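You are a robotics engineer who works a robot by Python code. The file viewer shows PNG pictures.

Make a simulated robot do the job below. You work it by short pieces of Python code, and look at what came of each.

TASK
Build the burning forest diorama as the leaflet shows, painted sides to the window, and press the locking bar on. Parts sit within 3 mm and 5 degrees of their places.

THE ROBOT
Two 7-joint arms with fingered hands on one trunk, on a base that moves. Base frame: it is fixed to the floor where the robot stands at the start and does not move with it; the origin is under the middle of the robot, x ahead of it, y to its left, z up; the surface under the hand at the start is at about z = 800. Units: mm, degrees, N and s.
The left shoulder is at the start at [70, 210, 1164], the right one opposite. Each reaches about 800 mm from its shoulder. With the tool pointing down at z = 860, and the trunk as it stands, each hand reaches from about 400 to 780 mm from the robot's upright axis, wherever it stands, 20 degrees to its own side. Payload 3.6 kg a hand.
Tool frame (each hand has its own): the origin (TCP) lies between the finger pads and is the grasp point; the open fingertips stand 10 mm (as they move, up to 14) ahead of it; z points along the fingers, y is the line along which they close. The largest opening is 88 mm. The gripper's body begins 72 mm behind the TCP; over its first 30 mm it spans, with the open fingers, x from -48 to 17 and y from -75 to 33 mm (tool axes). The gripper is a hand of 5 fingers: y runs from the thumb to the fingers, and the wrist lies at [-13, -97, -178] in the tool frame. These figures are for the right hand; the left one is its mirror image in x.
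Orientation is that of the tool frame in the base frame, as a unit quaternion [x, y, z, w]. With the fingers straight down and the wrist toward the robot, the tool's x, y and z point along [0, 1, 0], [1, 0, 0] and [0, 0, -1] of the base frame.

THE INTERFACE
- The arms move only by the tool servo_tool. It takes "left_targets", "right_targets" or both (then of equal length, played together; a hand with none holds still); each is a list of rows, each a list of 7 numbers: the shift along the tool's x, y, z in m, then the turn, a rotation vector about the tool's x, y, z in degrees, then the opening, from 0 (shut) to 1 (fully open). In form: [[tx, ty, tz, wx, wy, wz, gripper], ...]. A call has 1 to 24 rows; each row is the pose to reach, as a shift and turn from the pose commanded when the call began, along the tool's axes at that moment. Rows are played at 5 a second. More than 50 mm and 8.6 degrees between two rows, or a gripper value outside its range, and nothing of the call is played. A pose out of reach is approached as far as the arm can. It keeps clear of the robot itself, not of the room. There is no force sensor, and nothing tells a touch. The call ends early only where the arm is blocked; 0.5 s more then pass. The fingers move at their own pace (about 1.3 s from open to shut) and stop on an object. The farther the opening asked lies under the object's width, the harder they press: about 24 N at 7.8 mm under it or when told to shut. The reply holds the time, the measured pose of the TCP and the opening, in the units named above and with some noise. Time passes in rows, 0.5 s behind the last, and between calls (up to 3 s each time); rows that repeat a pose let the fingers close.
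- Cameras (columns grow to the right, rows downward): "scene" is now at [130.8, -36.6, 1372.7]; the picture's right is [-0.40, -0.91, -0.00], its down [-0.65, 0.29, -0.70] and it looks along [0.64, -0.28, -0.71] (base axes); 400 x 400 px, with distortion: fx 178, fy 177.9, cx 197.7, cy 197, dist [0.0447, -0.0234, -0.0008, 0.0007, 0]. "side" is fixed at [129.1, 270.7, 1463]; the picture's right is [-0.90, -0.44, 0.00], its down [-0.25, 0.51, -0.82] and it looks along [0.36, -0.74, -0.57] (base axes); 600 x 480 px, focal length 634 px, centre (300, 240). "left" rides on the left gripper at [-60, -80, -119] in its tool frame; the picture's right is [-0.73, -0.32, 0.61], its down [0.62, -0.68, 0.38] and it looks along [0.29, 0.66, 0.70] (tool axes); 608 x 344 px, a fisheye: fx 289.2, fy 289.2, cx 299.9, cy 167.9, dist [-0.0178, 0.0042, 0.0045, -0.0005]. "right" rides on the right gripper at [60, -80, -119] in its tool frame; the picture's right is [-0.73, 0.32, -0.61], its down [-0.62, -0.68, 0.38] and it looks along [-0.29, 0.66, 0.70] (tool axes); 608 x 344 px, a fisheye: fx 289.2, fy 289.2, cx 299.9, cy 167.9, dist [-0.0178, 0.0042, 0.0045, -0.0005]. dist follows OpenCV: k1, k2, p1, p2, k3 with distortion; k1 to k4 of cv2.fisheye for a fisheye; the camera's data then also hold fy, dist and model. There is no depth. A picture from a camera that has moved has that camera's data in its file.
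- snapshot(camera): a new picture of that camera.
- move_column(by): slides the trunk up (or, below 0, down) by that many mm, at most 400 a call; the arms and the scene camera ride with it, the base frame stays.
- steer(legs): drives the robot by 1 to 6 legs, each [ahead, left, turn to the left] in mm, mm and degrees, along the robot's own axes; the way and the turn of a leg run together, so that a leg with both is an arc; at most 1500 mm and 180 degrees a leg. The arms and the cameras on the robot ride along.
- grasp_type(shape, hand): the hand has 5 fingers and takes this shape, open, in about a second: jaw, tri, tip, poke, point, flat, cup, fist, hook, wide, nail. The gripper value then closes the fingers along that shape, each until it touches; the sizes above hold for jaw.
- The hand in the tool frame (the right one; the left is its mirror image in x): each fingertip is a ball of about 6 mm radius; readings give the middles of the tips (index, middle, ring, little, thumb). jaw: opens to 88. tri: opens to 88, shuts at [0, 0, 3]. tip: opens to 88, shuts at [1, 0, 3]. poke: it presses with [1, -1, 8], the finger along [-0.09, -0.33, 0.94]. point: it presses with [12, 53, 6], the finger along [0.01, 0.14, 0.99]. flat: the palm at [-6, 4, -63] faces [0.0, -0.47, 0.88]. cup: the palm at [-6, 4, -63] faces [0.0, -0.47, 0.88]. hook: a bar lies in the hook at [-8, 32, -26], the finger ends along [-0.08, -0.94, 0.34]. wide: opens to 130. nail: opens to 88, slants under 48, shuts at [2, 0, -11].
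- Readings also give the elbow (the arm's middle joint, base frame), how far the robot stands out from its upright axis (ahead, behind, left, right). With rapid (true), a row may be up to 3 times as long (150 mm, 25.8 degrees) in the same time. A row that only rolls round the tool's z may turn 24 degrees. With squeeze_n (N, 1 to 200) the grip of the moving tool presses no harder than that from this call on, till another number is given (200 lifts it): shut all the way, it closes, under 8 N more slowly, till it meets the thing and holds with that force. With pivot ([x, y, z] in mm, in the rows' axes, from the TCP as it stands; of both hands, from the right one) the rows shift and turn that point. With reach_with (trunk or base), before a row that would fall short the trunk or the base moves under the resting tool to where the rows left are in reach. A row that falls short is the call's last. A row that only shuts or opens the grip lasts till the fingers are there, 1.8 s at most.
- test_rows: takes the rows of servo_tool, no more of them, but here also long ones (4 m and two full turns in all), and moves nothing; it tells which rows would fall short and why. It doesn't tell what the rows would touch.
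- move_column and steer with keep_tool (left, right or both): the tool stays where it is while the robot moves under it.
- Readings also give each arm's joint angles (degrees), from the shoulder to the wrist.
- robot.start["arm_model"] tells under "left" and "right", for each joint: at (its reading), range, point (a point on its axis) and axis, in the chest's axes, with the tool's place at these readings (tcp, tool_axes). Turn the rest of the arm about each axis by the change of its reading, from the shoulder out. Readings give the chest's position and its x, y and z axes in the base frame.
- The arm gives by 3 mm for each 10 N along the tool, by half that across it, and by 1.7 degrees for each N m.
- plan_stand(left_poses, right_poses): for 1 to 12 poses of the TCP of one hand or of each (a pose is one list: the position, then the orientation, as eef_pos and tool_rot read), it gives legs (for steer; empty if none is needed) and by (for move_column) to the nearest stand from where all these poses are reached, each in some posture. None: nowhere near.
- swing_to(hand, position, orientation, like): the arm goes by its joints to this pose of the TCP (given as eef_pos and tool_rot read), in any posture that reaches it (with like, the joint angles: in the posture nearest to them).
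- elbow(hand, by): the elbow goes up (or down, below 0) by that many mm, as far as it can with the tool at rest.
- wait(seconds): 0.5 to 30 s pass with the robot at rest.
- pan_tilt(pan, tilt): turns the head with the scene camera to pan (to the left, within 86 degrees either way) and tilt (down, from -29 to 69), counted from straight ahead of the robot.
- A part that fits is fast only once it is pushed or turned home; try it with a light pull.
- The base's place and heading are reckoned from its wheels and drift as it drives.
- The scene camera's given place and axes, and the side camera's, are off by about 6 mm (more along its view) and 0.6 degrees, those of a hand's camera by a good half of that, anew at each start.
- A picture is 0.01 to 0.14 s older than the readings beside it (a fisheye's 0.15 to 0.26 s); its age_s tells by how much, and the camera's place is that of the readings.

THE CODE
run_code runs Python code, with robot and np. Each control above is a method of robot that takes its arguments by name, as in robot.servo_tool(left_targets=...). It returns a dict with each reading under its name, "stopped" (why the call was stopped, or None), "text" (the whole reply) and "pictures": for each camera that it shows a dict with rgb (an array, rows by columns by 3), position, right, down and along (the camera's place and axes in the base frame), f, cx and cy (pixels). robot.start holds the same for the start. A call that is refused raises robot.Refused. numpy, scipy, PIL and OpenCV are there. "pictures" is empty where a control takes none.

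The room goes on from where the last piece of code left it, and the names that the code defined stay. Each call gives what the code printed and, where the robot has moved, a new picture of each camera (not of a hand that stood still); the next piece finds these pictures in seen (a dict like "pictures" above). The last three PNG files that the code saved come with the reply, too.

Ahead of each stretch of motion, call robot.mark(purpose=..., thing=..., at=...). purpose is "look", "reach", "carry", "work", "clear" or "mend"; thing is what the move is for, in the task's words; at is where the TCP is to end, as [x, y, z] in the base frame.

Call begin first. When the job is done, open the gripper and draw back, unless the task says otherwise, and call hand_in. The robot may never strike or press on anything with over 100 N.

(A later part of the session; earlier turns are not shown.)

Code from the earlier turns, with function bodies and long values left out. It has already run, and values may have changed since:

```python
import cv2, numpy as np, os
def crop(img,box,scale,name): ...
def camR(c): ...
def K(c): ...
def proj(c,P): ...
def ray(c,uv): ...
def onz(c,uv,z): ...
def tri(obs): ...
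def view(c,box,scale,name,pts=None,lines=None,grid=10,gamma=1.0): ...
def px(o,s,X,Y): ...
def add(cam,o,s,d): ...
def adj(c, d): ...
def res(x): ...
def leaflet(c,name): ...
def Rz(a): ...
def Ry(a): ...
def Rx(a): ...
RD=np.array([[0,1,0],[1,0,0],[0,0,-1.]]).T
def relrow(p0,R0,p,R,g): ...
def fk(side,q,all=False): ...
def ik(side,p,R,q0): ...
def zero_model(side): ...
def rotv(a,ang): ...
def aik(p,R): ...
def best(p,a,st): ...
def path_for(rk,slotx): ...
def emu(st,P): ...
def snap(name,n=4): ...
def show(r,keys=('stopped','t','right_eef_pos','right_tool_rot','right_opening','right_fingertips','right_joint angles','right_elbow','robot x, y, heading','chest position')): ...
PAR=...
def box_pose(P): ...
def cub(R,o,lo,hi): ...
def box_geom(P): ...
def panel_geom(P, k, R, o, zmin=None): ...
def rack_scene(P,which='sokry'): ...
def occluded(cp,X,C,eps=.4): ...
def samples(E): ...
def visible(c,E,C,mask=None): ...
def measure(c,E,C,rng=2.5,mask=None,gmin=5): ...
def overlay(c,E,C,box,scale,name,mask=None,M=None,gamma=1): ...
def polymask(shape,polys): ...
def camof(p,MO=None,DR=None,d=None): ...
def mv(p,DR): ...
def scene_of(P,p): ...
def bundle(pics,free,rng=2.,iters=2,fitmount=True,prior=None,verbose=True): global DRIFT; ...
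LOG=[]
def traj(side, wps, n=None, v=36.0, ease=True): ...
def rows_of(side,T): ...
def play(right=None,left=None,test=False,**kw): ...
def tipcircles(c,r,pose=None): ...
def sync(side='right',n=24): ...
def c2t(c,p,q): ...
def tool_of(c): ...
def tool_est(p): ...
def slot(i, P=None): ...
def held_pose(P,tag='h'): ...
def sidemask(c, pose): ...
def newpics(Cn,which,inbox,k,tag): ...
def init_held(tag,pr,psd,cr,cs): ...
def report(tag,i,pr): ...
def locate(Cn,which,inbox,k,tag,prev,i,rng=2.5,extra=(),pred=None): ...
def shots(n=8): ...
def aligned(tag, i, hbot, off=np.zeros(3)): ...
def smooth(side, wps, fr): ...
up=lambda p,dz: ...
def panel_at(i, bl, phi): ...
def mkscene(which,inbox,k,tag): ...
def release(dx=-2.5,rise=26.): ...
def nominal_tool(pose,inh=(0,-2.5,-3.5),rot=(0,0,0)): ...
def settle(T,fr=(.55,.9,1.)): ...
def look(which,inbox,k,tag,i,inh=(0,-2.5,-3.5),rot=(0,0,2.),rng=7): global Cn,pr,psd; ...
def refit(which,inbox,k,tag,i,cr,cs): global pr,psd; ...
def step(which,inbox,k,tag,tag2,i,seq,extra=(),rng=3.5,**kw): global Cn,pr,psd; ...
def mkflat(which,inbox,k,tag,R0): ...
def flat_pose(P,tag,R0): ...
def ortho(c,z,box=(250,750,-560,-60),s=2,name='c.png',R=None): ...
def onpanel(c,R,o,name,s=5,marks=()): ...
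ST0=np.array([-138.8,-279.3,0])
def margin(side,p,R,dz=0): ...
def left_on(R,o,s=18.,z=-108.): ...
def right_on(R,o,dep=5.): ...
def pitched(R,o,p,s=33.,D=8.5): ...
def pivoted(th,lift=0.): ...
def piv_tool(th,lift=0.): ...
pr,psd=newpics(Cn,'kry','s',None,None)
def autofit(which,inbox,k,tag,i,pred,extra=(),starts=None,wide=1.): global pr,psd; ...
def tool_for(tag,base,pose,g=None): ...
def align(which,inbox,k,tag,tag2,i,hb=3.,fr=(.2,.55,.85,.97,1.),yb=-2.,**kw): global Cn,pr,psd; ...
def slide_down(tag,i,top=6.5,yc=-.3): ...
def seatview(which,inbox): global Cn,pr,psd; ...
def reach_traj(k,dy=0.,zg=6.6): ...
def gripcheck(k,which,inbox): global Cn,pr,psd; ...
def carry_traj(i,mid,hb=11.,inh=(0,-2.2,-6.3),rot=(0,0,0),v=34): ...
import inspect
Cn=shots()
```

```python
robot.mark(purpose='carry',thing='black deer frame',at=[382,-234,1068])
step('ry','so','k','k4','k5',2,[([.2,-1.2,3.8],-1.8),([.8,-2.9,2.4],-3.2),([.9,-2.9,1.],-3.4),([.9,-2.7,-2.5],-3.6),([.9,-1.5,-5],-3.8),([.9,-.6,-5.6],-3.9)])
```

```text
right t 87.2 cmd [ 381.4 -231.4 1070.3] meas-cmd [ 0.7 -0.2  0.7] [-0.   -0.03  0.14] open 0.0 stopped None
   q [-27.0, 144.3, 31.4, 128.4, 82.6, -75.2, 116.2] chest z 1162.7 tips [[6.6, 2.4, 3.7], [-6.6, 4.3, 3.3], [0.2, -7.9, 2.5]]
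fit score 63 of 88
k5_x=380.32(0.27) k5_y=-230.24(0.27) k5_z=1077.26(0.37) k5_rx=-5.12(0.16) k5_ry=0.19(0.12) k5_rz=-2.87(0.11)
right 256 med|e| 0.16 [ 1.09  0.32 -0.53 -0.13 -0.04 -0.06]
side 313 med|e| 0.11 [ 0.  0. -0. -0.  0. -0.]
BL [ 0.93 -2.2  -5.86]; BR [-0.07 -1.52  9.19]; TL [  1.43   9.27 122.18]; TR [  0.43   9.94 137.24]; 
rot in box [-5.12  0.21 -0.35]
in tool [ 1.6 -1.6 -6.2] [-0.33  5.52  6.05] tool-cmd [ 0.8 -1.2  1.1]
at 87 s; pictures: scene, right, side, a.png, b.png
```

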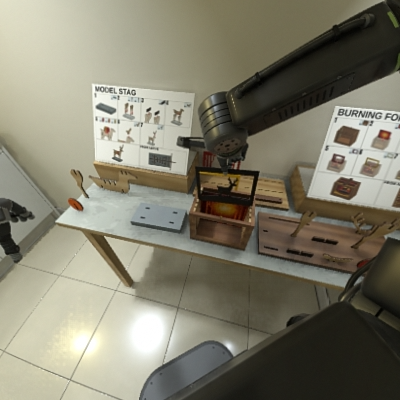

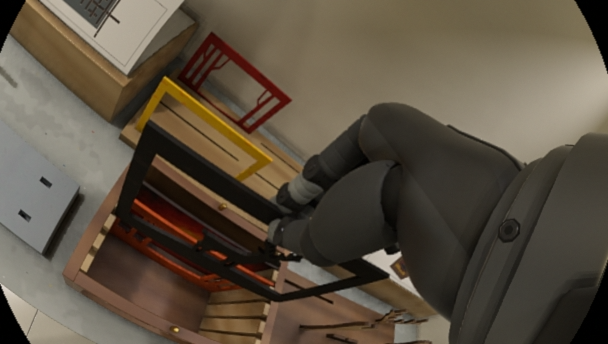

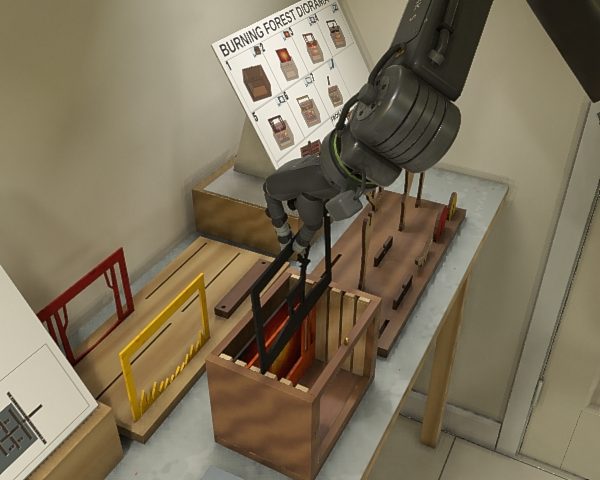

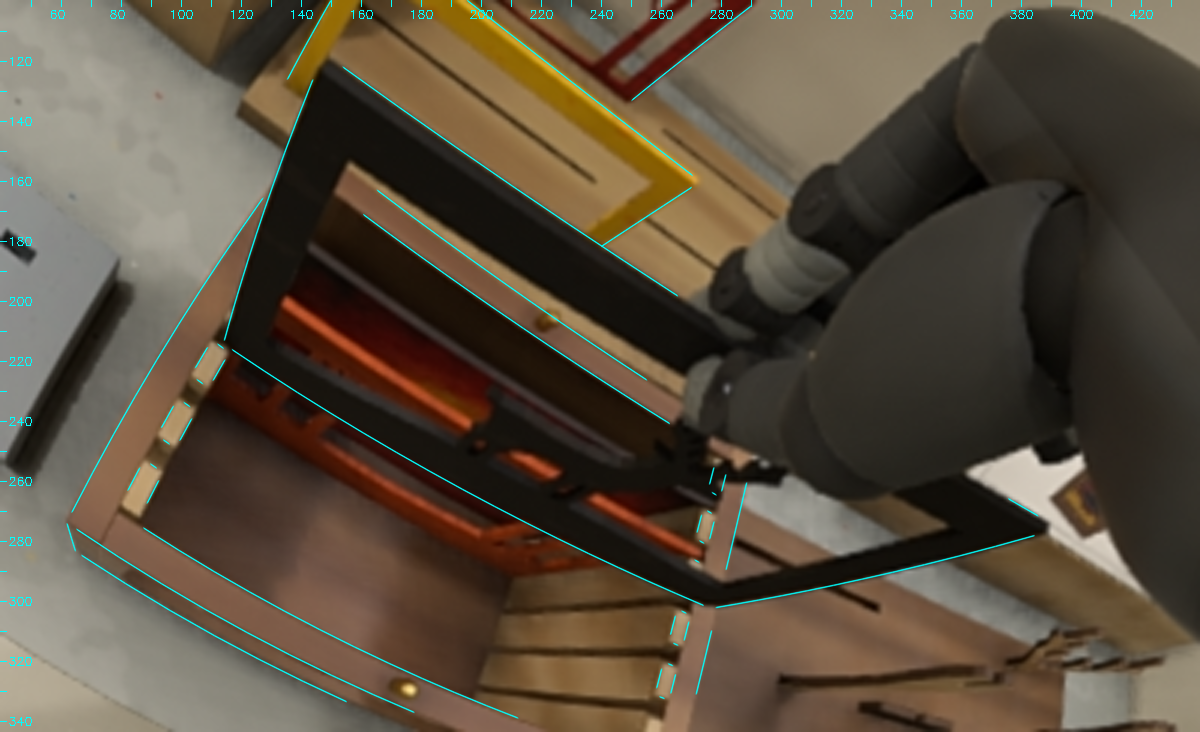

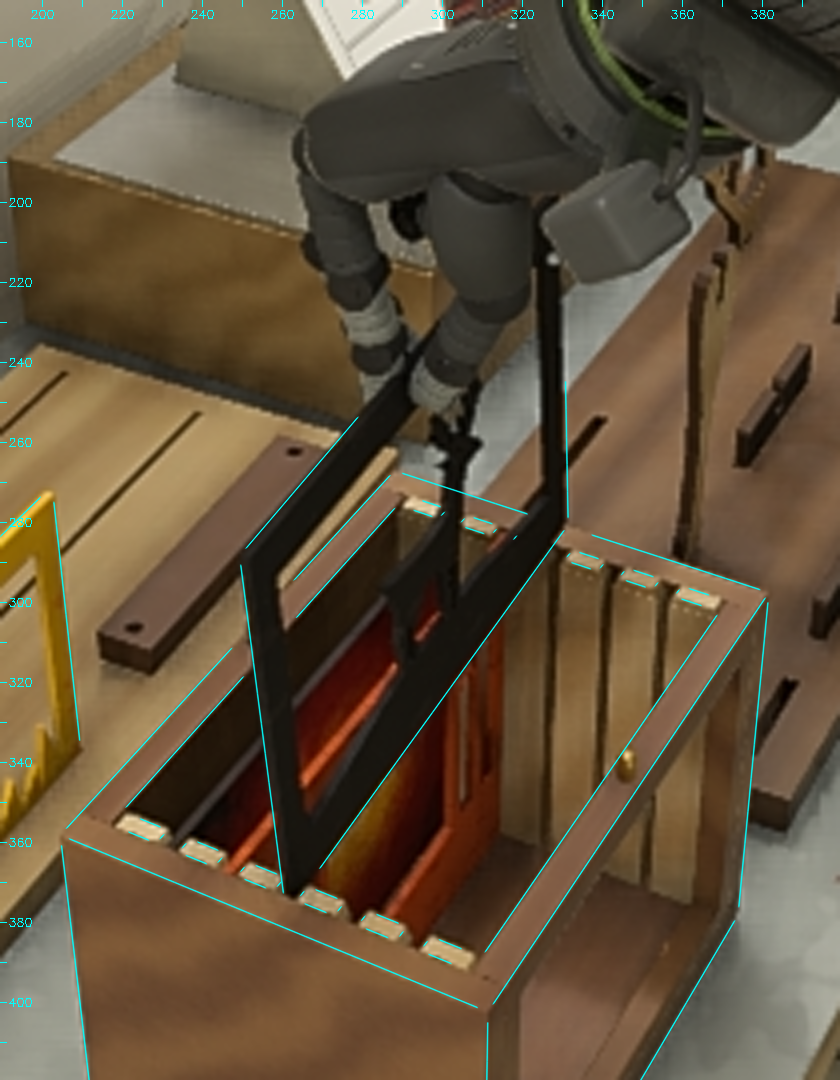

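```python
step('ry','so','k','k5','k6',2,[([.5,-.2,-6.2],-4.2),([.3,.8,-6.8],-3.1),([.1,1.1,-8],-2.2),([0,1.1,-10],-1.3),([0,.7,-14],-.6),([0,.1,-19],-.1),([0,0,-20],0)])
```

```text
right t 88.8 cmd [ 380.1 -240.3 1049.1] meas-cmd [1.4 2.2 0.6] [-0.17  0.12 -0.11] open 0.0 stopped None
   q [-27.2, 139.7, 28.4, 133.0, 75.3, -72.3, 122.1] chest z 1162.7 tips [[6.6, 2.4, 3.7], [-6.6, 4.3, 3.3], [-0.4, -7.0, 2.0]]
fit score 66 of 80
k6_x=379.80(0.23) k6_y=-238.33(0.26) k6_z=1057.21(0.35) k6_rx=-0.42(0.17) k6_ry=0.41(0.11) k6_rz=-2.78(0.11)
right 235 med|e| 0.15 [-0.07 -1.3   0.71 -0.04 -0.02 -0.04]
side 306 med|e| 0.10 [ 0.  0. -0. -0.  0. -0.]
BL [  0.23   0.55 -19.51]; BR [ -0.55   0.56 -18.28]; TL [  1.15   1.49 109.04]; TR [  0.38   1.5  110.28]; 
rot in box [-0.42  0.41 -0.26]
in tool [ 1.4 -1.7 -6.5] [-0.66  5.8   5.73] tool-cmd [1.7 0.3 1.8]
at 89 s; pictures: scene, right, side, a.png, b.png
```

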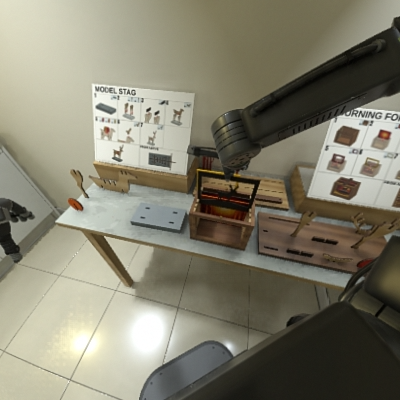

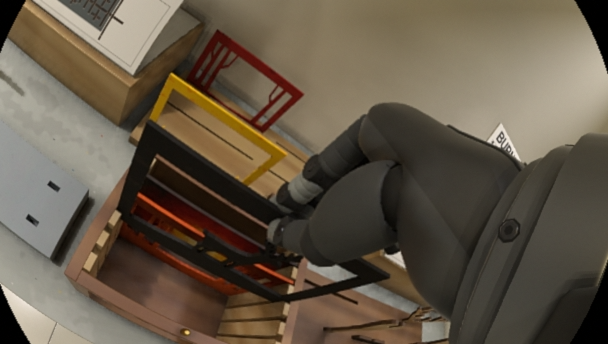

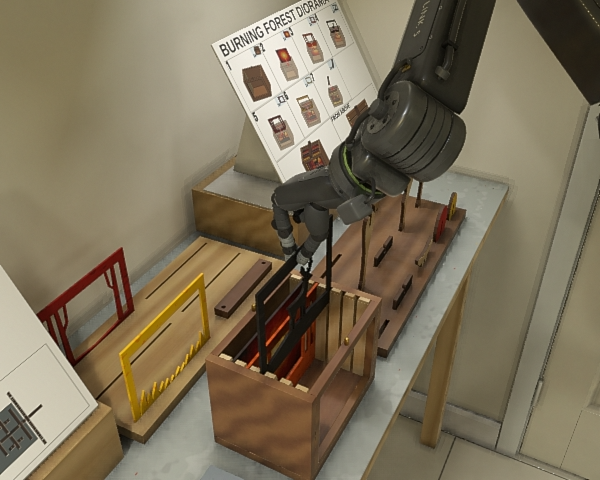

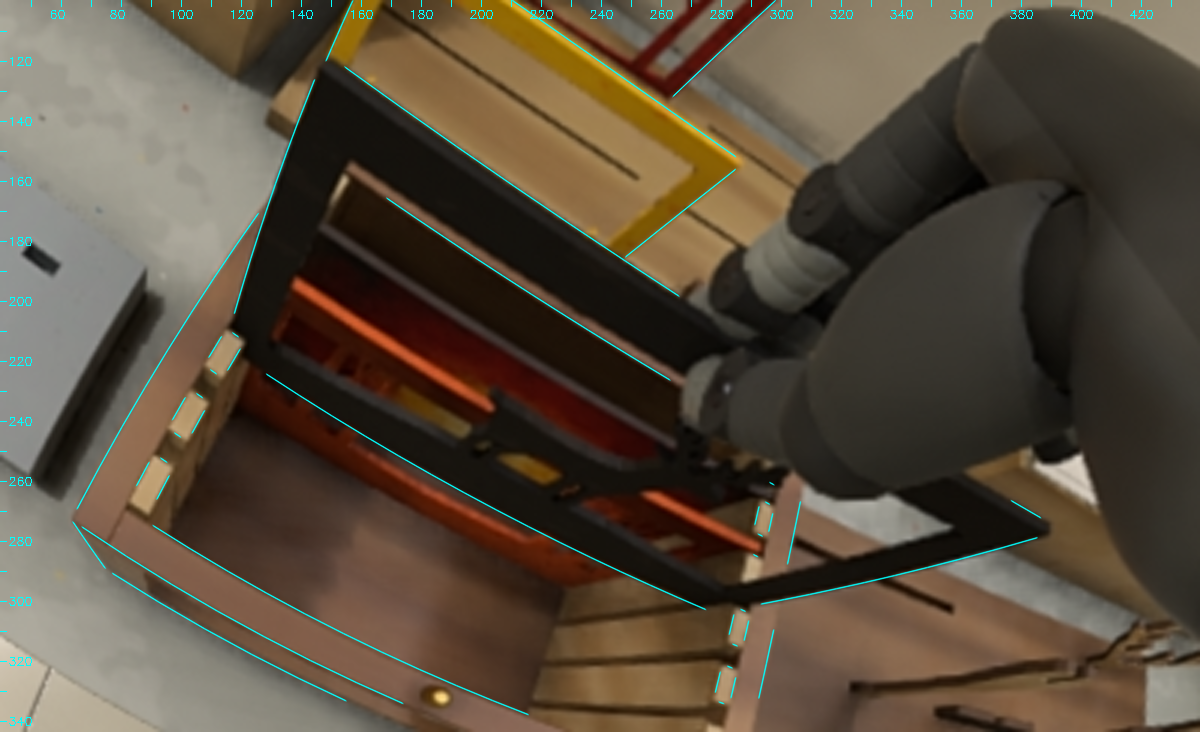

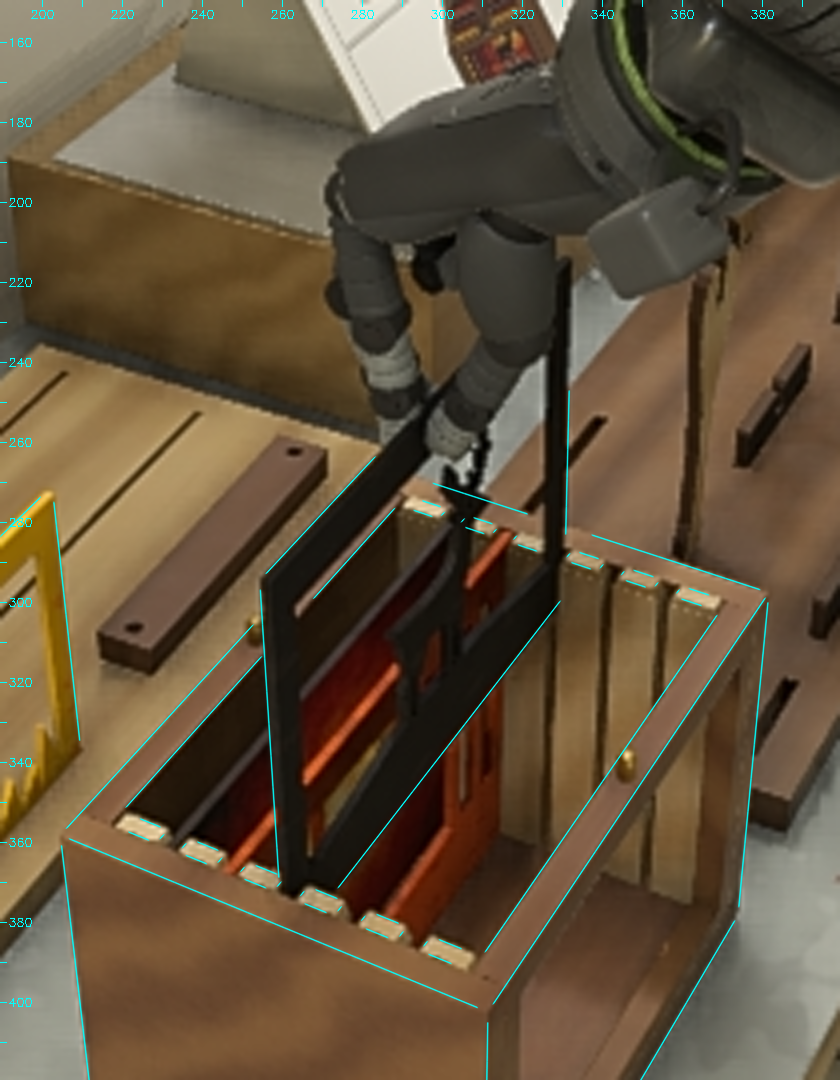

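```python
robot.mark(purpose='carry',thing='black deer frame',at=[379,-241,946])
r=slide_down('k6',2,top=6.5,yc=.4)
Cn=shots(); view(Cn['right'],(40,80,440,344),3,'a.png'); view(Cn['side'],(200,230,380,410),5,'b.png')
```

```text
right t 91.2 cmd [ 379.4 -241.3  945.9] meas-cmd [ 0.2 -0.7  1.2] [-0.03  0.26 -0.12] open 0.0 stopped None
   q [-45.0, 142.2, 25.0, 134.0, 56.2, -70.9, 139.9] chest z 1162.7 tips [[7.9, 3.0, 4.1], [-7.6, 4.9, 3.1], [-0.4, -7.0, 2.0]]
at 91 s; pictures: scene, right, side, a.png, b.png
```

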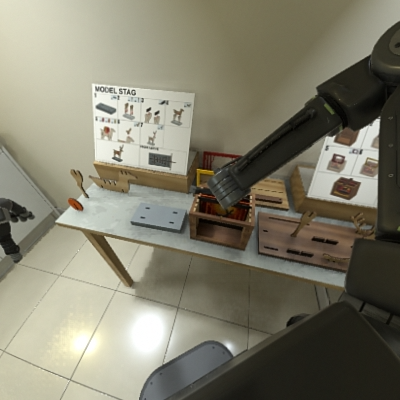

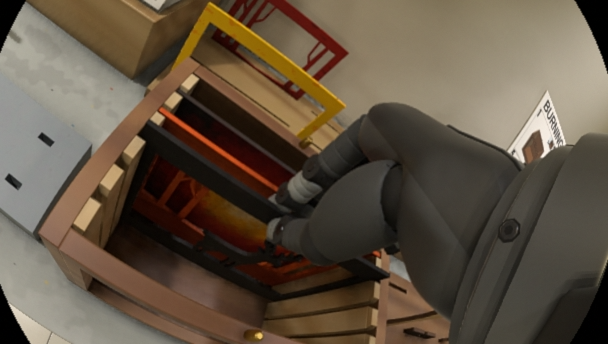

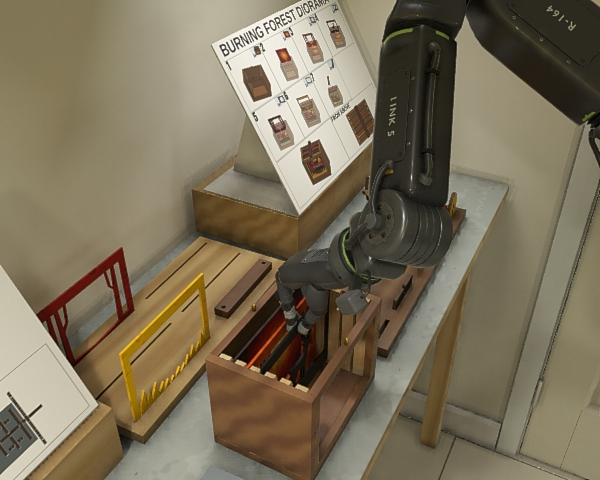

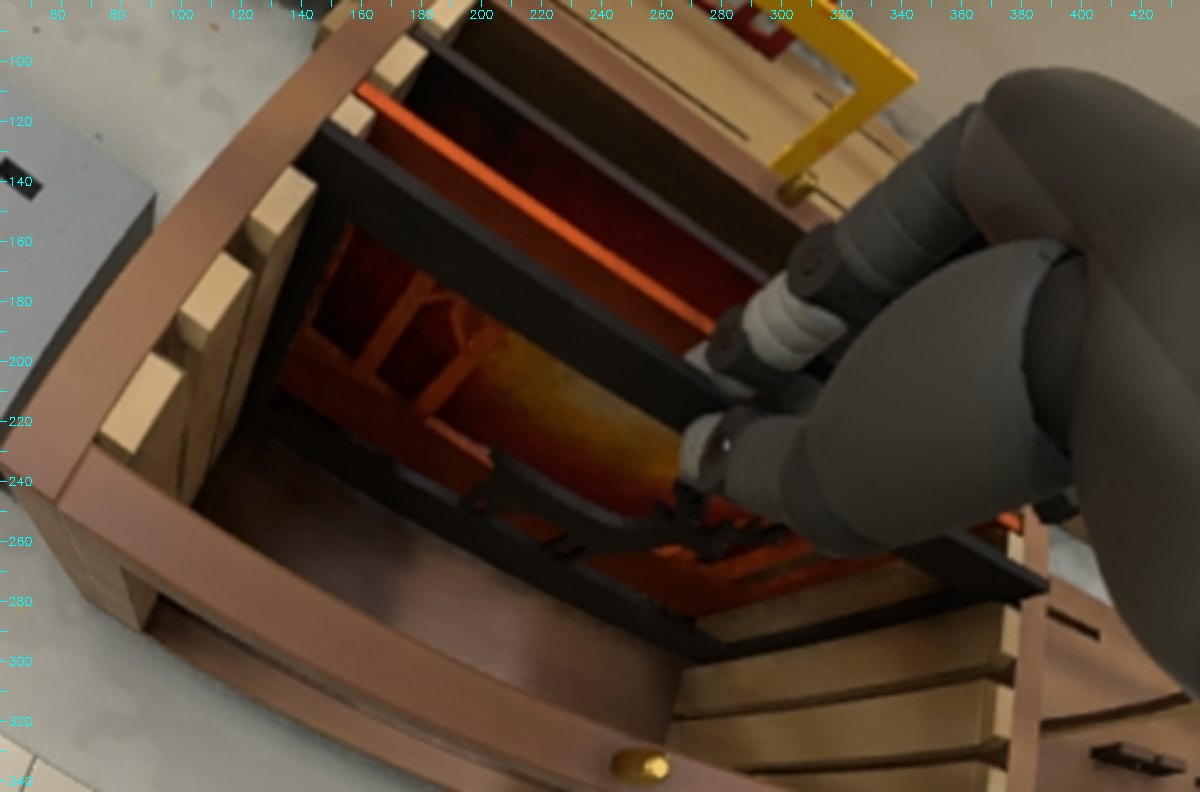

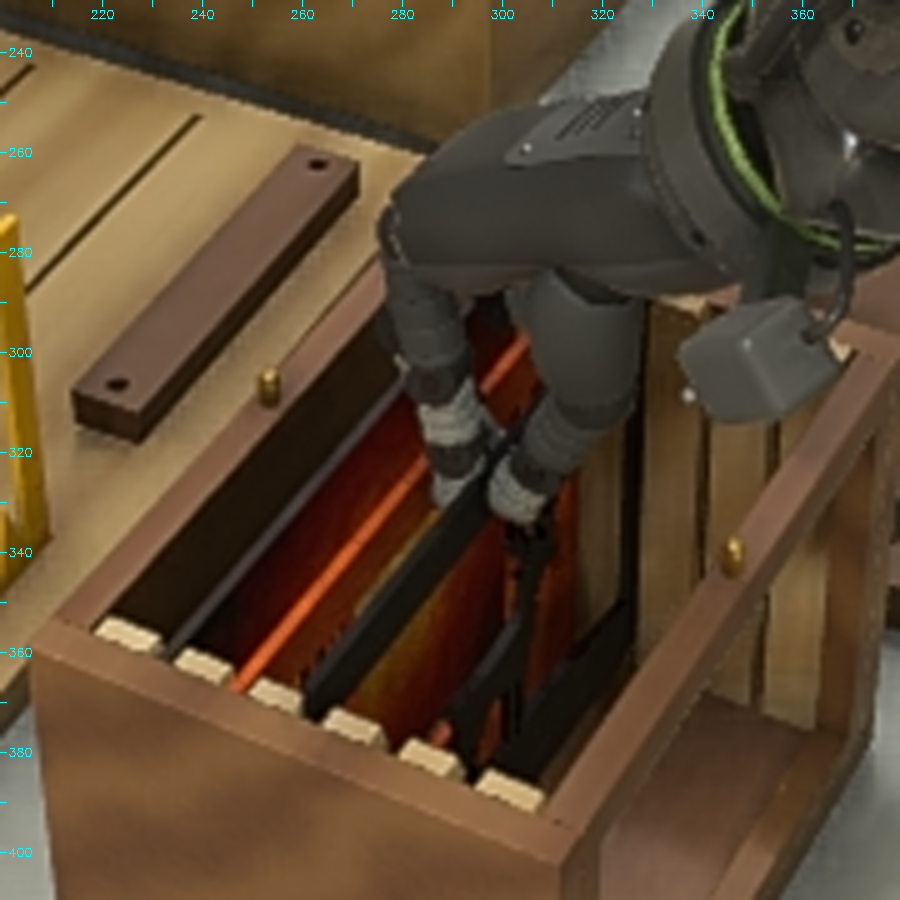

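```python
robot.mark(purpose='clear',thing='black deer frame',at=[378,-241,972])
T=release(-1.5); print(play(T,test=True)[:200]); play(T)
seatview('ry','sok')
```

```text
every row is in reach
right 
right t 93.0 cmd [ 377.9 -241.3  972.4] meas-cmd [-1.   0.6  0.3] [-0.03  0.26 -0.19] open 22.4 stopped None
   q [-40.4, 141.5, 25.9, 135.1, 60.6, -71.3, 136.5] chest z 1162.7 tips [[6.7, 16.6, 2.9], [-6.1, 17.3, 2.1], [-0.1, -18.4, 2.9]]
bx=378.96(0.09) by=-239.78(0.13) byaw=-2.57(0.05)
right 193 med|e| 0.19 [ 0.37  0.43 -0.5  -0.04 -0.08  0.02]
side 222 med|e| 0.11 [ 0. -0. -0. -0.  0. -0.]
at 93 s; pictures: scene, right, side, a.png, b.png
```

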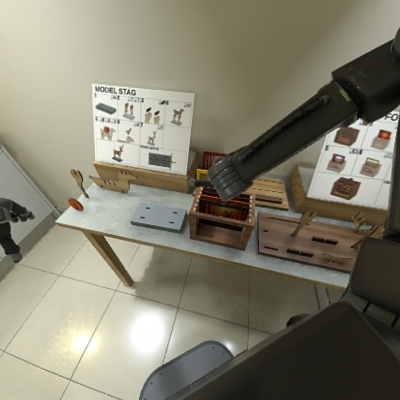

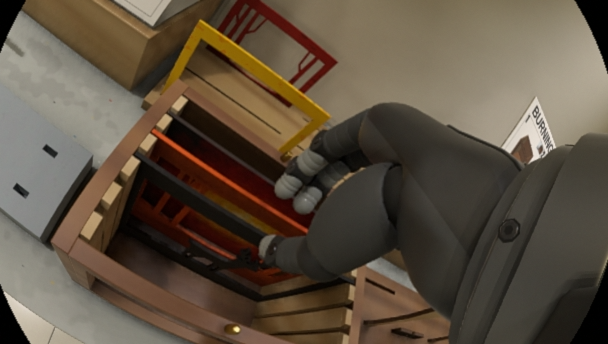

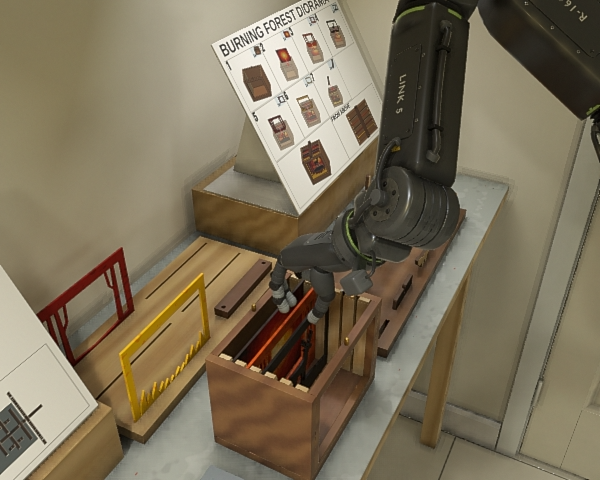

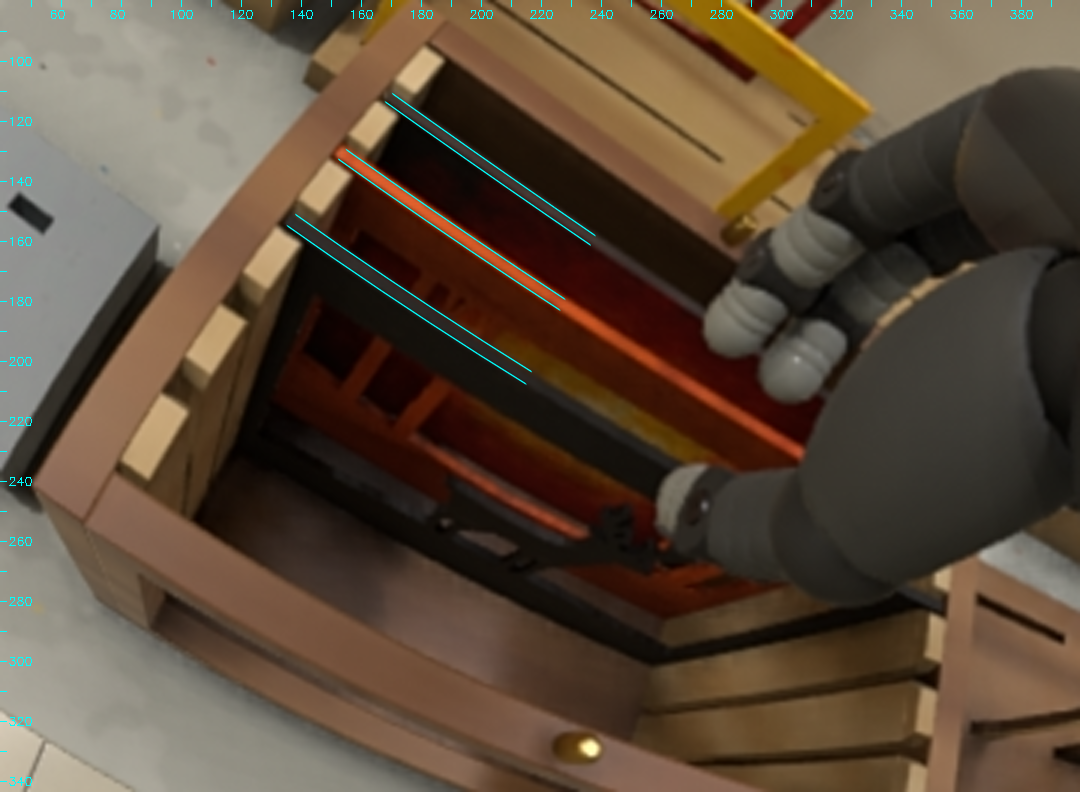

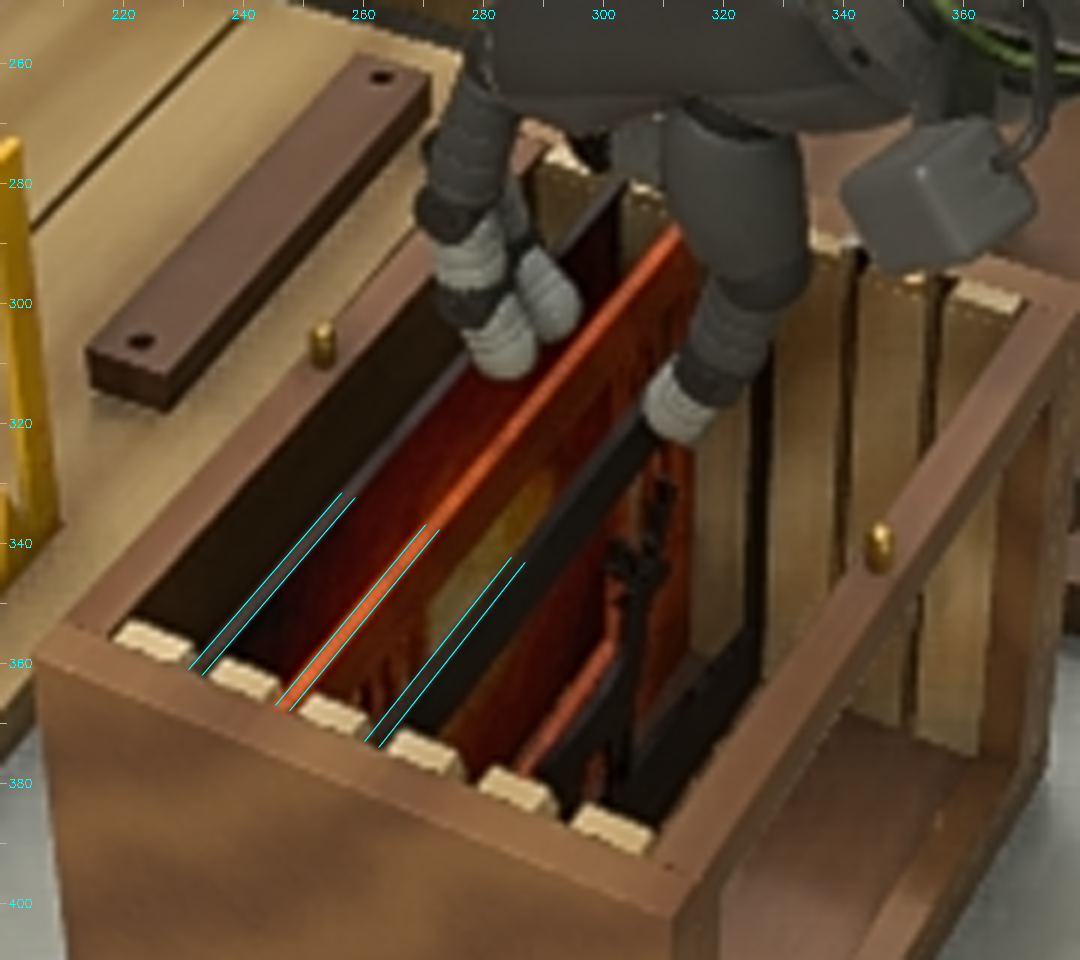

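```python
cs=camof(psd)
view(Cn['side'],(0,180,300,480),4,'a.png')
print({k:round(v,2) for k,v in PAR.items() if k in('rx','ry','ryaw','yx','yy','yyaw','ptop')})
T,tg,Rg=reach_traj('r'); print(len(T),tg); print(play(T,test=True)[:400]); print(margin('right',tg,Rg,0))
for p,R,g in T: print(np.round(p,1),round(g,3))
```

```text
{'ptop': np.float64(937.76), 'rx': np.float64(682.0), 'ry': np.float64(-205.03), 'ryaw': np.float64(-0.53), 'yx': np.float64(546.41), 'yy': np.float64(-203.74), 'yyaw': np.float64(-0.57)}
16 [ 683.80175009 -205.0300987   931.15721174]
right hand would fall short: row 11, 12, 13, 14, 15, 16 (row 11: joint 1, 2 at its end (1 is at the shoulder); short by 24.0 mm and 0.0 degrees; another posture of the arm reaches the last pose; with reach_with the robot looks for a place from which the rows are in reach)
right 
(np.float64(9.870247316953089), array([  97.16686388,   28.52480285, -135.07543592,   36.27860144,
         99.81861185,  -44.48083971,   50.33045506]), array([ 347.55483505, -336.41951368,   14.54895989]))
[ 383.6 -240.6  975.6] 0.25
[ 397.7 -238.9  983.9] 0.25
[ 421.7 -236.1  990. ] 0.25
[ 452.6 -232.4  990. ] 0.25
[ 484.6 -228.6  989.9] 0.25
[ 517.3 -224.8  989.7] 0.25
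[ 550.1 -220.9  989.5] 0.25
[ 582.3 -217.1  989.1] 0.25
[ 613.5 -213.4  988.6] 0.25
[ 643.1 -209.9  988. ] 0.25
[ 673.9 -206.2  974.5] 0.25
[ 683.4 -205.1  952.9] 0.215
[ 683.8 -205.   937.4] 0.175
[ 683.8 -205.   931.2] 0.16
[ 683.8 -205.   931.2] 0.16
[ 683.8 -205.   931.2] 0.007
at 93 s; pictures: scene, side, a.png
```

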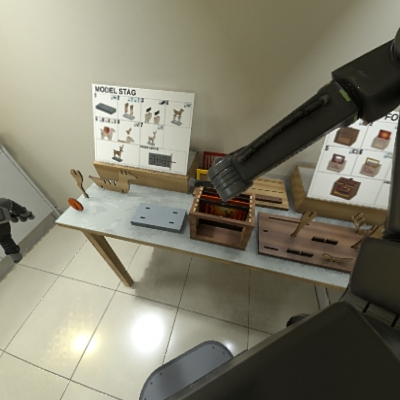

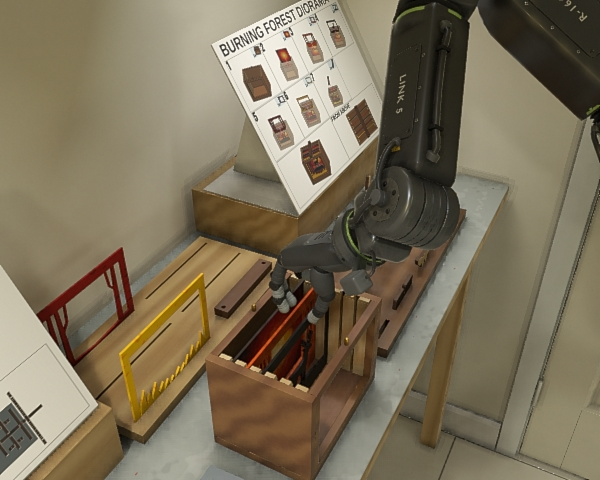

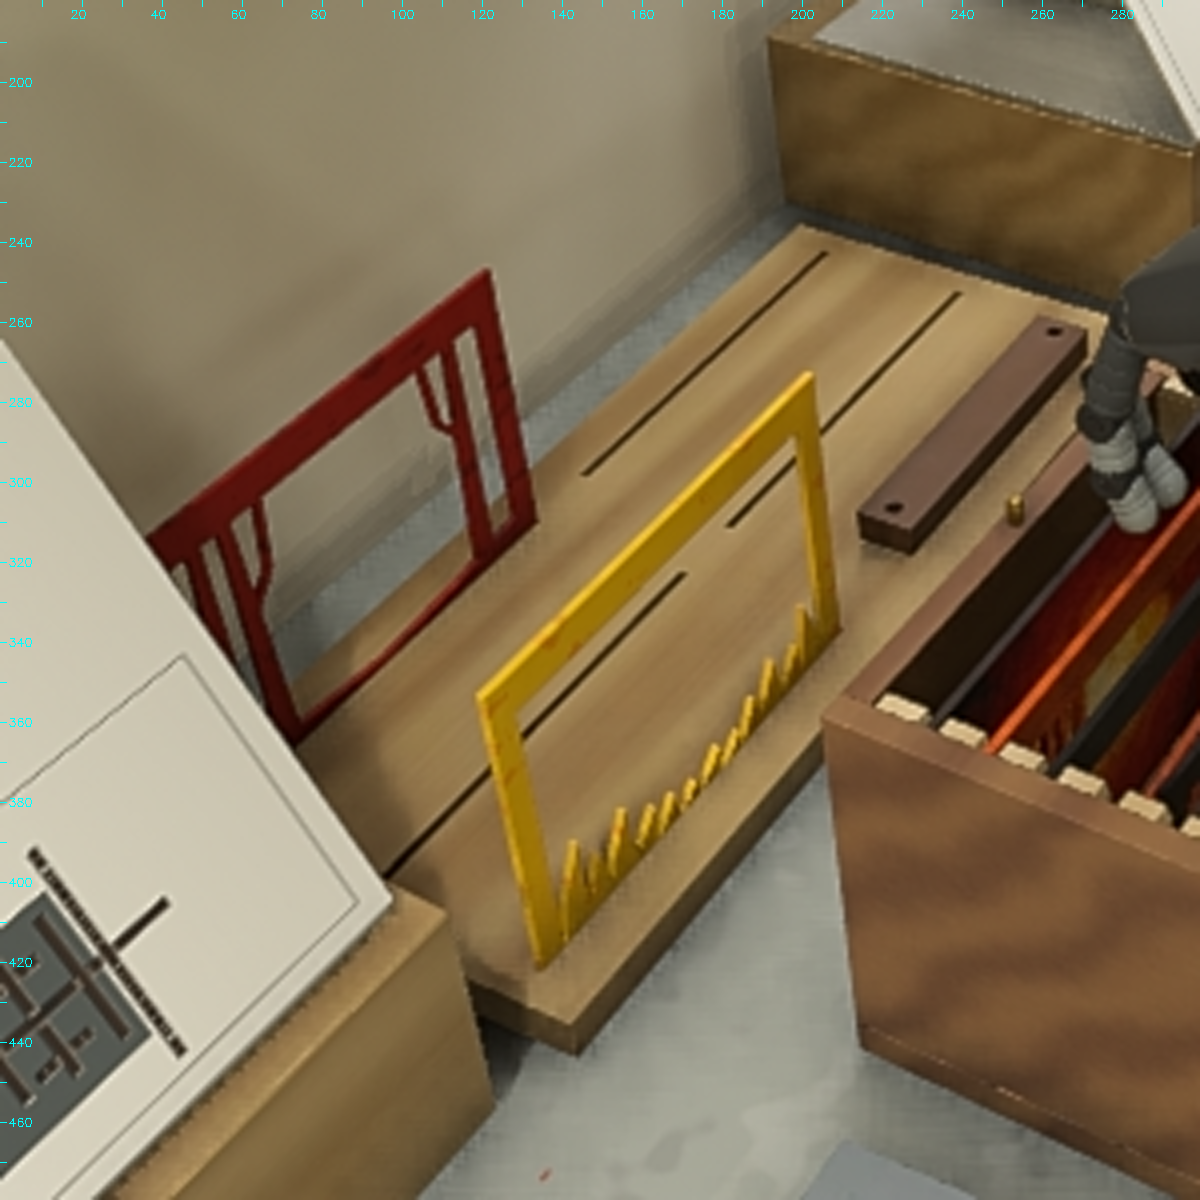

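```python
am=robot.start['arm_model']['right']
print(am)
print(onz(cs,np.array([[150,268.],[90,322.]]),804))
r=LOG[-1][4]; print({k:r[k] for k in r if k not in('text','pictures')})
for L in LOG[-60:]:
    print(np.round(L[0]),L[4]['right_joint angles'],L[4]['chest position'][2])
```

```text
{'at': [36.52, 112.78, -21.88, 118.02, 101.68, -60.45, 20.56], 'range': [[-66.0, 170.0], [-23.0, 147.0], [-147.0, 147.0], [2.0, 144.0], [-164.0, 164.0], [-81.0, 81.0], [-172.0, 172.0]], 'point': [[67.5, -140.5, 0.5], [67.5, -208.4, 0.6], [46.2, -293.2, 29.4], [24.2, -495.3, 104.5], [119.5, -492.5, 125.6], [307.0, -431.9, 145.2], [340.3, -432.0, 101.4]], 'axis': [[0.0, -1.0, 0.0016], [-0.8024, -0.0009, -0.5968], [-0.2311, -0.9215, 0.3122], [-0.2115, 0.3608, 0.9083], [0.9469, 0.3058, 0.099], [0.2799, -0.9359, 0.2141], [0.6046, -0.0014, -0.7965]], 'slides': [False, False, False, False, False, False, False], 'tcp': [404.5, -419.6, -32.3], 'tool_axes': [[-0.0001, 1.0, -0.0018], [1.0, 0.0001, 0.0035], [0.0035, -0.0018, -1.0]]}
[[ 738.70844326 -404.29643461  804.        ]
 [ 737.90596743 -253.09466106  804.        ]]
{'stopped': None, 't': 93.0, 'left_eef_pos': [112.9, 141.6, 1050.5], 'left_tool_rot': [0.463, 0.886, -0.001, -0.001], 'left_opening': 87.8, 'left_shape': 'jaw', 'left_fingertips': [[-5.9, 49.3, 2.0], [7.9, 50.2, 3.9], [22.1, 50.8, 0.3], [36.7, 47.7, -16.3], [0.0, -50.0, 0.5]], 'left_joint angles': [132.2, 60.4, -122.8, 134.0, 71.4, -68.3, 76.4], 'left_elbow': [-234.5, 221.9, 1268.3], 'right_eef_pos': [376.9, -240.7, 972.7], 'right_tool_rot': [0.757, 0.652, 0.04, 0.031], 'right_opening': 22.4, 'right_shape': 'tri', 'right_fingertips': [[6.7, 16.6, 2.9], [-6.1, 17.3, 2.1], [-20.4, -7.8, -48.1], [-31.2, -6.5, -52.1], [-0.1, -18.4, 2.9]], 'right_joint angles': [-40.4, 141.5, 25.9,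 135.1, 60.6, -71.3, 136.5], 'right_elbow': [287.6, -456.3, 1336.2], "right joints allow a turn about the tool's z of": [20.0, -200.0], 'trunk travel left (down, up)': [-700.0, 240.0], 'robot x, y, heading': [-138.9, -279.3, 35.0], 'stands out': [514.0, 267.0, 535.0, 465.0], 'chest position': [-139.4, -277.4, 1162.7], 'chest axes': [[0.8205, 0.5717, -0.0023], [-0.5717, 0.8205, -0.0002], [0.0018, 0.0015, 1.0]], 'head pan, tilt': [-23.9, 45.5]}
[ 611. -206.  972.] [-60.9, 144.2, 32.4, 73.4, 87.0, -46.3, 76.0] 1163.1
[ 612. -204.  935.] [-65.6, 145.3, 31.3, 72.4, 83.3, -42.5, 81.0] 1163.1
[ 418. -242. 1092.] [-24.6, 132.2, 31.3, 121.6, 84.0, -71.1, 96.9] 1163.3
[ 419. -241. 1077.] [-27.2, 135.4, 30.8, 122.1, 82.4, -72.4, 104.5] 1163.3
[ 421. -241. 1062.] [-28.7, 135.7, 30.2, 122.9, 79.9, -71.3, 107.0] 1164.6
[ 421. -241. 1086.] [-26.3, 135.7, 31.1, 121.5, 83.2, -72.8, 103.6] 1163.3
[ 421. -238. 1081.] [-26.9, 135.0, 30.9, 121.6, 82.2, -71.0, 100.3] 1163.3
[ 420. -241. 1055.] [-28.8, 133.0, 28.9, 123.9, 77.6, -68.4, 104.8] 1163.3
[ 420. -242.  949.] [-44.8, 134.7, 25.7, 125.3, 59.5, -63.4, 121.1] 1163.3
[ 417. -242.  975.] [-40.4, 134.2, 26.3, 126.2, 63.9, -64.5, 117.7] 1163.3
[ 679. -402.  936.] [-64.9, 125.4, 29.5, 59.7, 98.1, -34.2, 43.3] 1164.1
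[ 401. -235. 1092.] [-22.0, 140.2, 27.5, 123.0, 88.3, -67.8, 99.6] 1165.4
[ 400. -234. 1084.] [-22.5, 135.2, 28.8, 125.8, 82.6, -66.5, 94.6] 1163.6
[ 399. -233. 1083.] [-22.3, 133.6, 28.6, 126.0, 81.9, -64.9, 92.7] 1163.6
[ 398. -229. 1077.] [-24.2, 134.4, 29.7, 126.1, 81.3, -66.1, 95.9] 1164.5
[ 399. -232. 1084.] [-22.9, 133.7, 29.5, 126.0, 82.1, -66.5, 94.5] 1164.7
[ 400. -232. 1083.] [-26.1, 141.5, 30.8, 122.1, 88.2, -72.9, 104.2] 1164.7
[ 401. -230. 1076.] [-27.1, 141.6, 30.6, 122.3, 87.2, -72.1, 104.8] 1164.7
[ 391. -237. 1081.] [-24.1, 138.7, 29.9, 125.7, 85.6, -71.1, 102.0] 1164.7
[ 399. -238. 1081.] [-23.4, 135.4, 29.1, 125.5, 83.9, -68.5, 99.2] 1164.7
[ 399. -238. 1081.] [-23.4, 135.4, 29.1, 125.5, 83.9, -68.5, 99.2] 1164.7
[ 473. -291.  964.] [-58.5, 124.2, 30.5, 72.9, 144.4, -73.5, 63.2] 1162.6
[ 454. -278.  961.] [-56.7, 123.6, 29.7, 78.8, 143.2, -70.2, 66.8] 1162.6
[ 438. -270. 1018.] [-44.1, 123.2, 27.4, 86.7, 138.6, -72.9, 75.9] 1162.6
[ 402. -203. 1085.] [-30.7, 142.0, 36.1, 118.3, 88.9, -72.4, 101.2] 1164.4
[ 402. -203. 1075.] [-31.6, 144.4, 35.0, 120.4, 84.2, -72.3, 102.5] 1164.4
[ 401. -198. 1066.] [-33.5, 146.8, 35.1, 119.4, 84.4, -72.9, 104.2] 1164.4
[ 401. -206. 1049.] [-33.6, 143.4, 33.0, 123.3, 79.1, -70.2, 108.8] 1164.4
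[ 400. -205.  948.] [-50.7, 144.0, 32.5, 123.9, 62.4, -69.5, 123.1] 1164.4
[ 399. -205.  974.] [-46.5, 143.0, 33.3, 124.6, 66.3, -70.3, 119.5] 1164.4
[ 614. -404.  931.] [-48.4, 116.6, 19.2, 84.9, 74.0, -37.6, 66.1] 1164.5
[ 381. -236. 1085.] [-23.5, 137.3, 31.5, 127.2, 86.4, -72.1, 103.1] 1162.7
[ 381. -237. 1077.] [-24.3, 140.1, 30.7, 129.6, 82.4, -73.8, 113.7] 1162.7
[ 381. -236. 1068.] [-25.4, 140.6, 30.4, 130.7, 80.4, -73.2, 115.1] 1162.7
[ 381. -238. 1075.] [-24.1, 139.3, 29.9, 131.1, 79.9, -73.2, 115.4] 1162.7
[ 381. -231. 1070.] [-27.0, 144.3, 31.4, 128.4, 82.6, -75.2, 116.2] 1162.7
[ 380. -240. 1049.] [-27.2, 139.7, 28.4, 133.0, 75.3, -72.3, 122.1] 1162.7
[ 379. -241.  946.] [-45.0, 142.2, 25.0, 134.0, 56.2, -70.9, 139.9] 1162.7
[ 378. -241.  972.] [-40.4, 141.5, 25.9, 135.1, 60.6, -71.3, 136.5] 1162.7
at 93 s; pictures: none, as the robot has not moved
```

```python
def marg2(p,R,dz=0,near=None):
    pc=Rz(-35)@(np.array(p,float)-ST0)-np.array([0,0,1164.7+dz]); Rc=Rz(-35)@R
    Q,mg,E=aik(pc,Rc)
    if len(mg)==1: return -99,None
    ok=(Q[:,0]<30)&(Q[:,1]>90)&(np.abs(Q[:,2])<80)
    if not ok.any(): return -98,None
    m=np.where(ok,mg,-99); i=np.argmax(m); return m[i],np.round(Q[i])
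Rb_=box_pose(PAR)[0]
tests={'r grasp':(tg,Rg),'r lift':(up(tg,60),Rg),'g3 up':([362,-236,1088],Rb_@Rx(-3)@RD),'g3 up tilt':([362,-236,1088],Rb_@Rx(-3)@Ry(-5)@Rz(-5)@RD),'g3 dn':([360,-240,946],Rb_@RD),'g3 dn tilt':([360,-240,946],Rb_@Ry(-5)@Rz(-5)@RD),
'g4 up':([343,-234,1088],Rb_@Rx(-3)@RD),'g4 up tilt':([343,-234,1088],Rb_@Rx(-3)@Ry(-5)@Rz(-5)@RD),'g4 dn':([341,-238,946],Rb_@RD),'g4 dn tilt':([341,-238,946],Rb_@Ry(-5)@Rz(-5)@RD),'y grasp':([548,-204,931],RD),'bar':([553,-402,830],RD),'bar on':([379,-240,958],Rz(87.5)@RD)}
for n,(p,R) in tests.items():
    print(n,[(dz,round(float(marg2(p,R,dz)[0]),1)) for dz in(30,0,-30,-60,-90,-120)],marg2(p,R,0)[1],marg2(p,R,-60)[1])
```

```text
r grasp [(30, -16.2), (0, -12.2), (-30, -9.3), (-60, -6.9), (-90, -5.8), (-120, -5.0)] [-78. 158.  17.  36. 130. -37.  45.] [-73. 154.  31.  39. 115. -45.  46.]
r lift [(30, -9.3), (0, -6.9), (-30, -5.8), (-60, -5.0), (-90, -5.3), (-120, -6.8)] [-73. 154.  31.  39. 115. -45.  46.] [-71. 152.  45.  36. 104. -56.  43.]
g3 up [(30, 7.9), (0, 7.5), (-30, 7.1), (-60, 6.2), (-90, 4.0), (-120, 2.7)] [-21. 140.  31. 130.  88. -71. 106.] [-14. 141.  32. 125.  98. -75.  96.]
g3 up tilt [(30, 4.6), (0, 4.6), (-30, 4.4), (-60, 3.7), (-90, 1.9), (-120, 0.6)] [-22. 142.  32. 132.  85. -75. 116.] [-14. 143.  33. 127.  94. -77. 105.]
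g3 dn [(30, 9.9), (0, 8.6), (-30, 8.0), (-60, 8.0), (-90, 8.8), (-120, 10.3)] [-44. 138.  26. 135.  58. -67. 131.] [-32. 138.  26. 136.  71. -67. 122.]
g3 dn tilt [(30, 4.6), (0, 5.1), (-30, 5.9), (-60, 6.5), (-90, 6.8), (-120, 6.7)] [-48. 140.  30. 137.  56. -76. 139.] [-36. 139.  30. 137.  67. -75. 131.]
g4 up [(30, 7.5), (0, 7.3), (-30, 6.3), (-60, 4.4), (-90, 3.7), (-120, 2.3)] [-21. 140.  33. 133.  89. -73. 109.] [-14. 141.  35. 127.  99. -77.  99.]
g4 up tilt [(30, 4.2), (0, 4.0), (-30, 3.1), (-60, 1.7), (-90, 1.3), (-120, 0.5)] [-22. 143.  34. 135.  86. -77. 119.] [-12. 145.  33. 129.  97. -77. 108.]
g4 dn [(30, 6.9), (0, 5.6), (-30, 5.0), (-60, 5.1), (-90, 5.9), (-120, 7.3)] [-44. 141.  26. 138.  59. -68. 136.] [-31. 141.  26. 139.  72. -66. 126.]
g4 dn tilt [(30, 3.5), (0, 4.1), (-30, 3.8), (-60, 3.7), (-90, 4.3), (-120, 5.3)] [-48. 143.  30. 139.  57. -76. 144.] [-35. 142.  30. 140.  69. -74. 135.]
y grasp [(30, 2.7), (0, 5.9), (-30, 7.7), (-60, 9.7), (-90, 11.6), (-120, 13.0)] [-60. 141.  31.  91.  71. -48.  96.] [-56. 136.  40.  92.  74. -57.  87.]
bar [(30, 2.8), (0, 10.2), (-30, 17.5), (-60, 24.8), (-90, 31.5), (-120, 35.6)] [-56. 128.   0.  95.  38. -24. 120.] [-41. 121.   1. 100.  55. -32.  94.]
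bar on [(30, 27.1), (0, 26.2), (-30, 25.9), (-60, 26.2), (-90, 27.1), (-120, 28.6)] [-32. 121.  11. 118. 130. -24. -38.] [-22. 120.  12. 118. 132. -33. -35.]
at 93 s; pictures: none, as the robot has not moved
```

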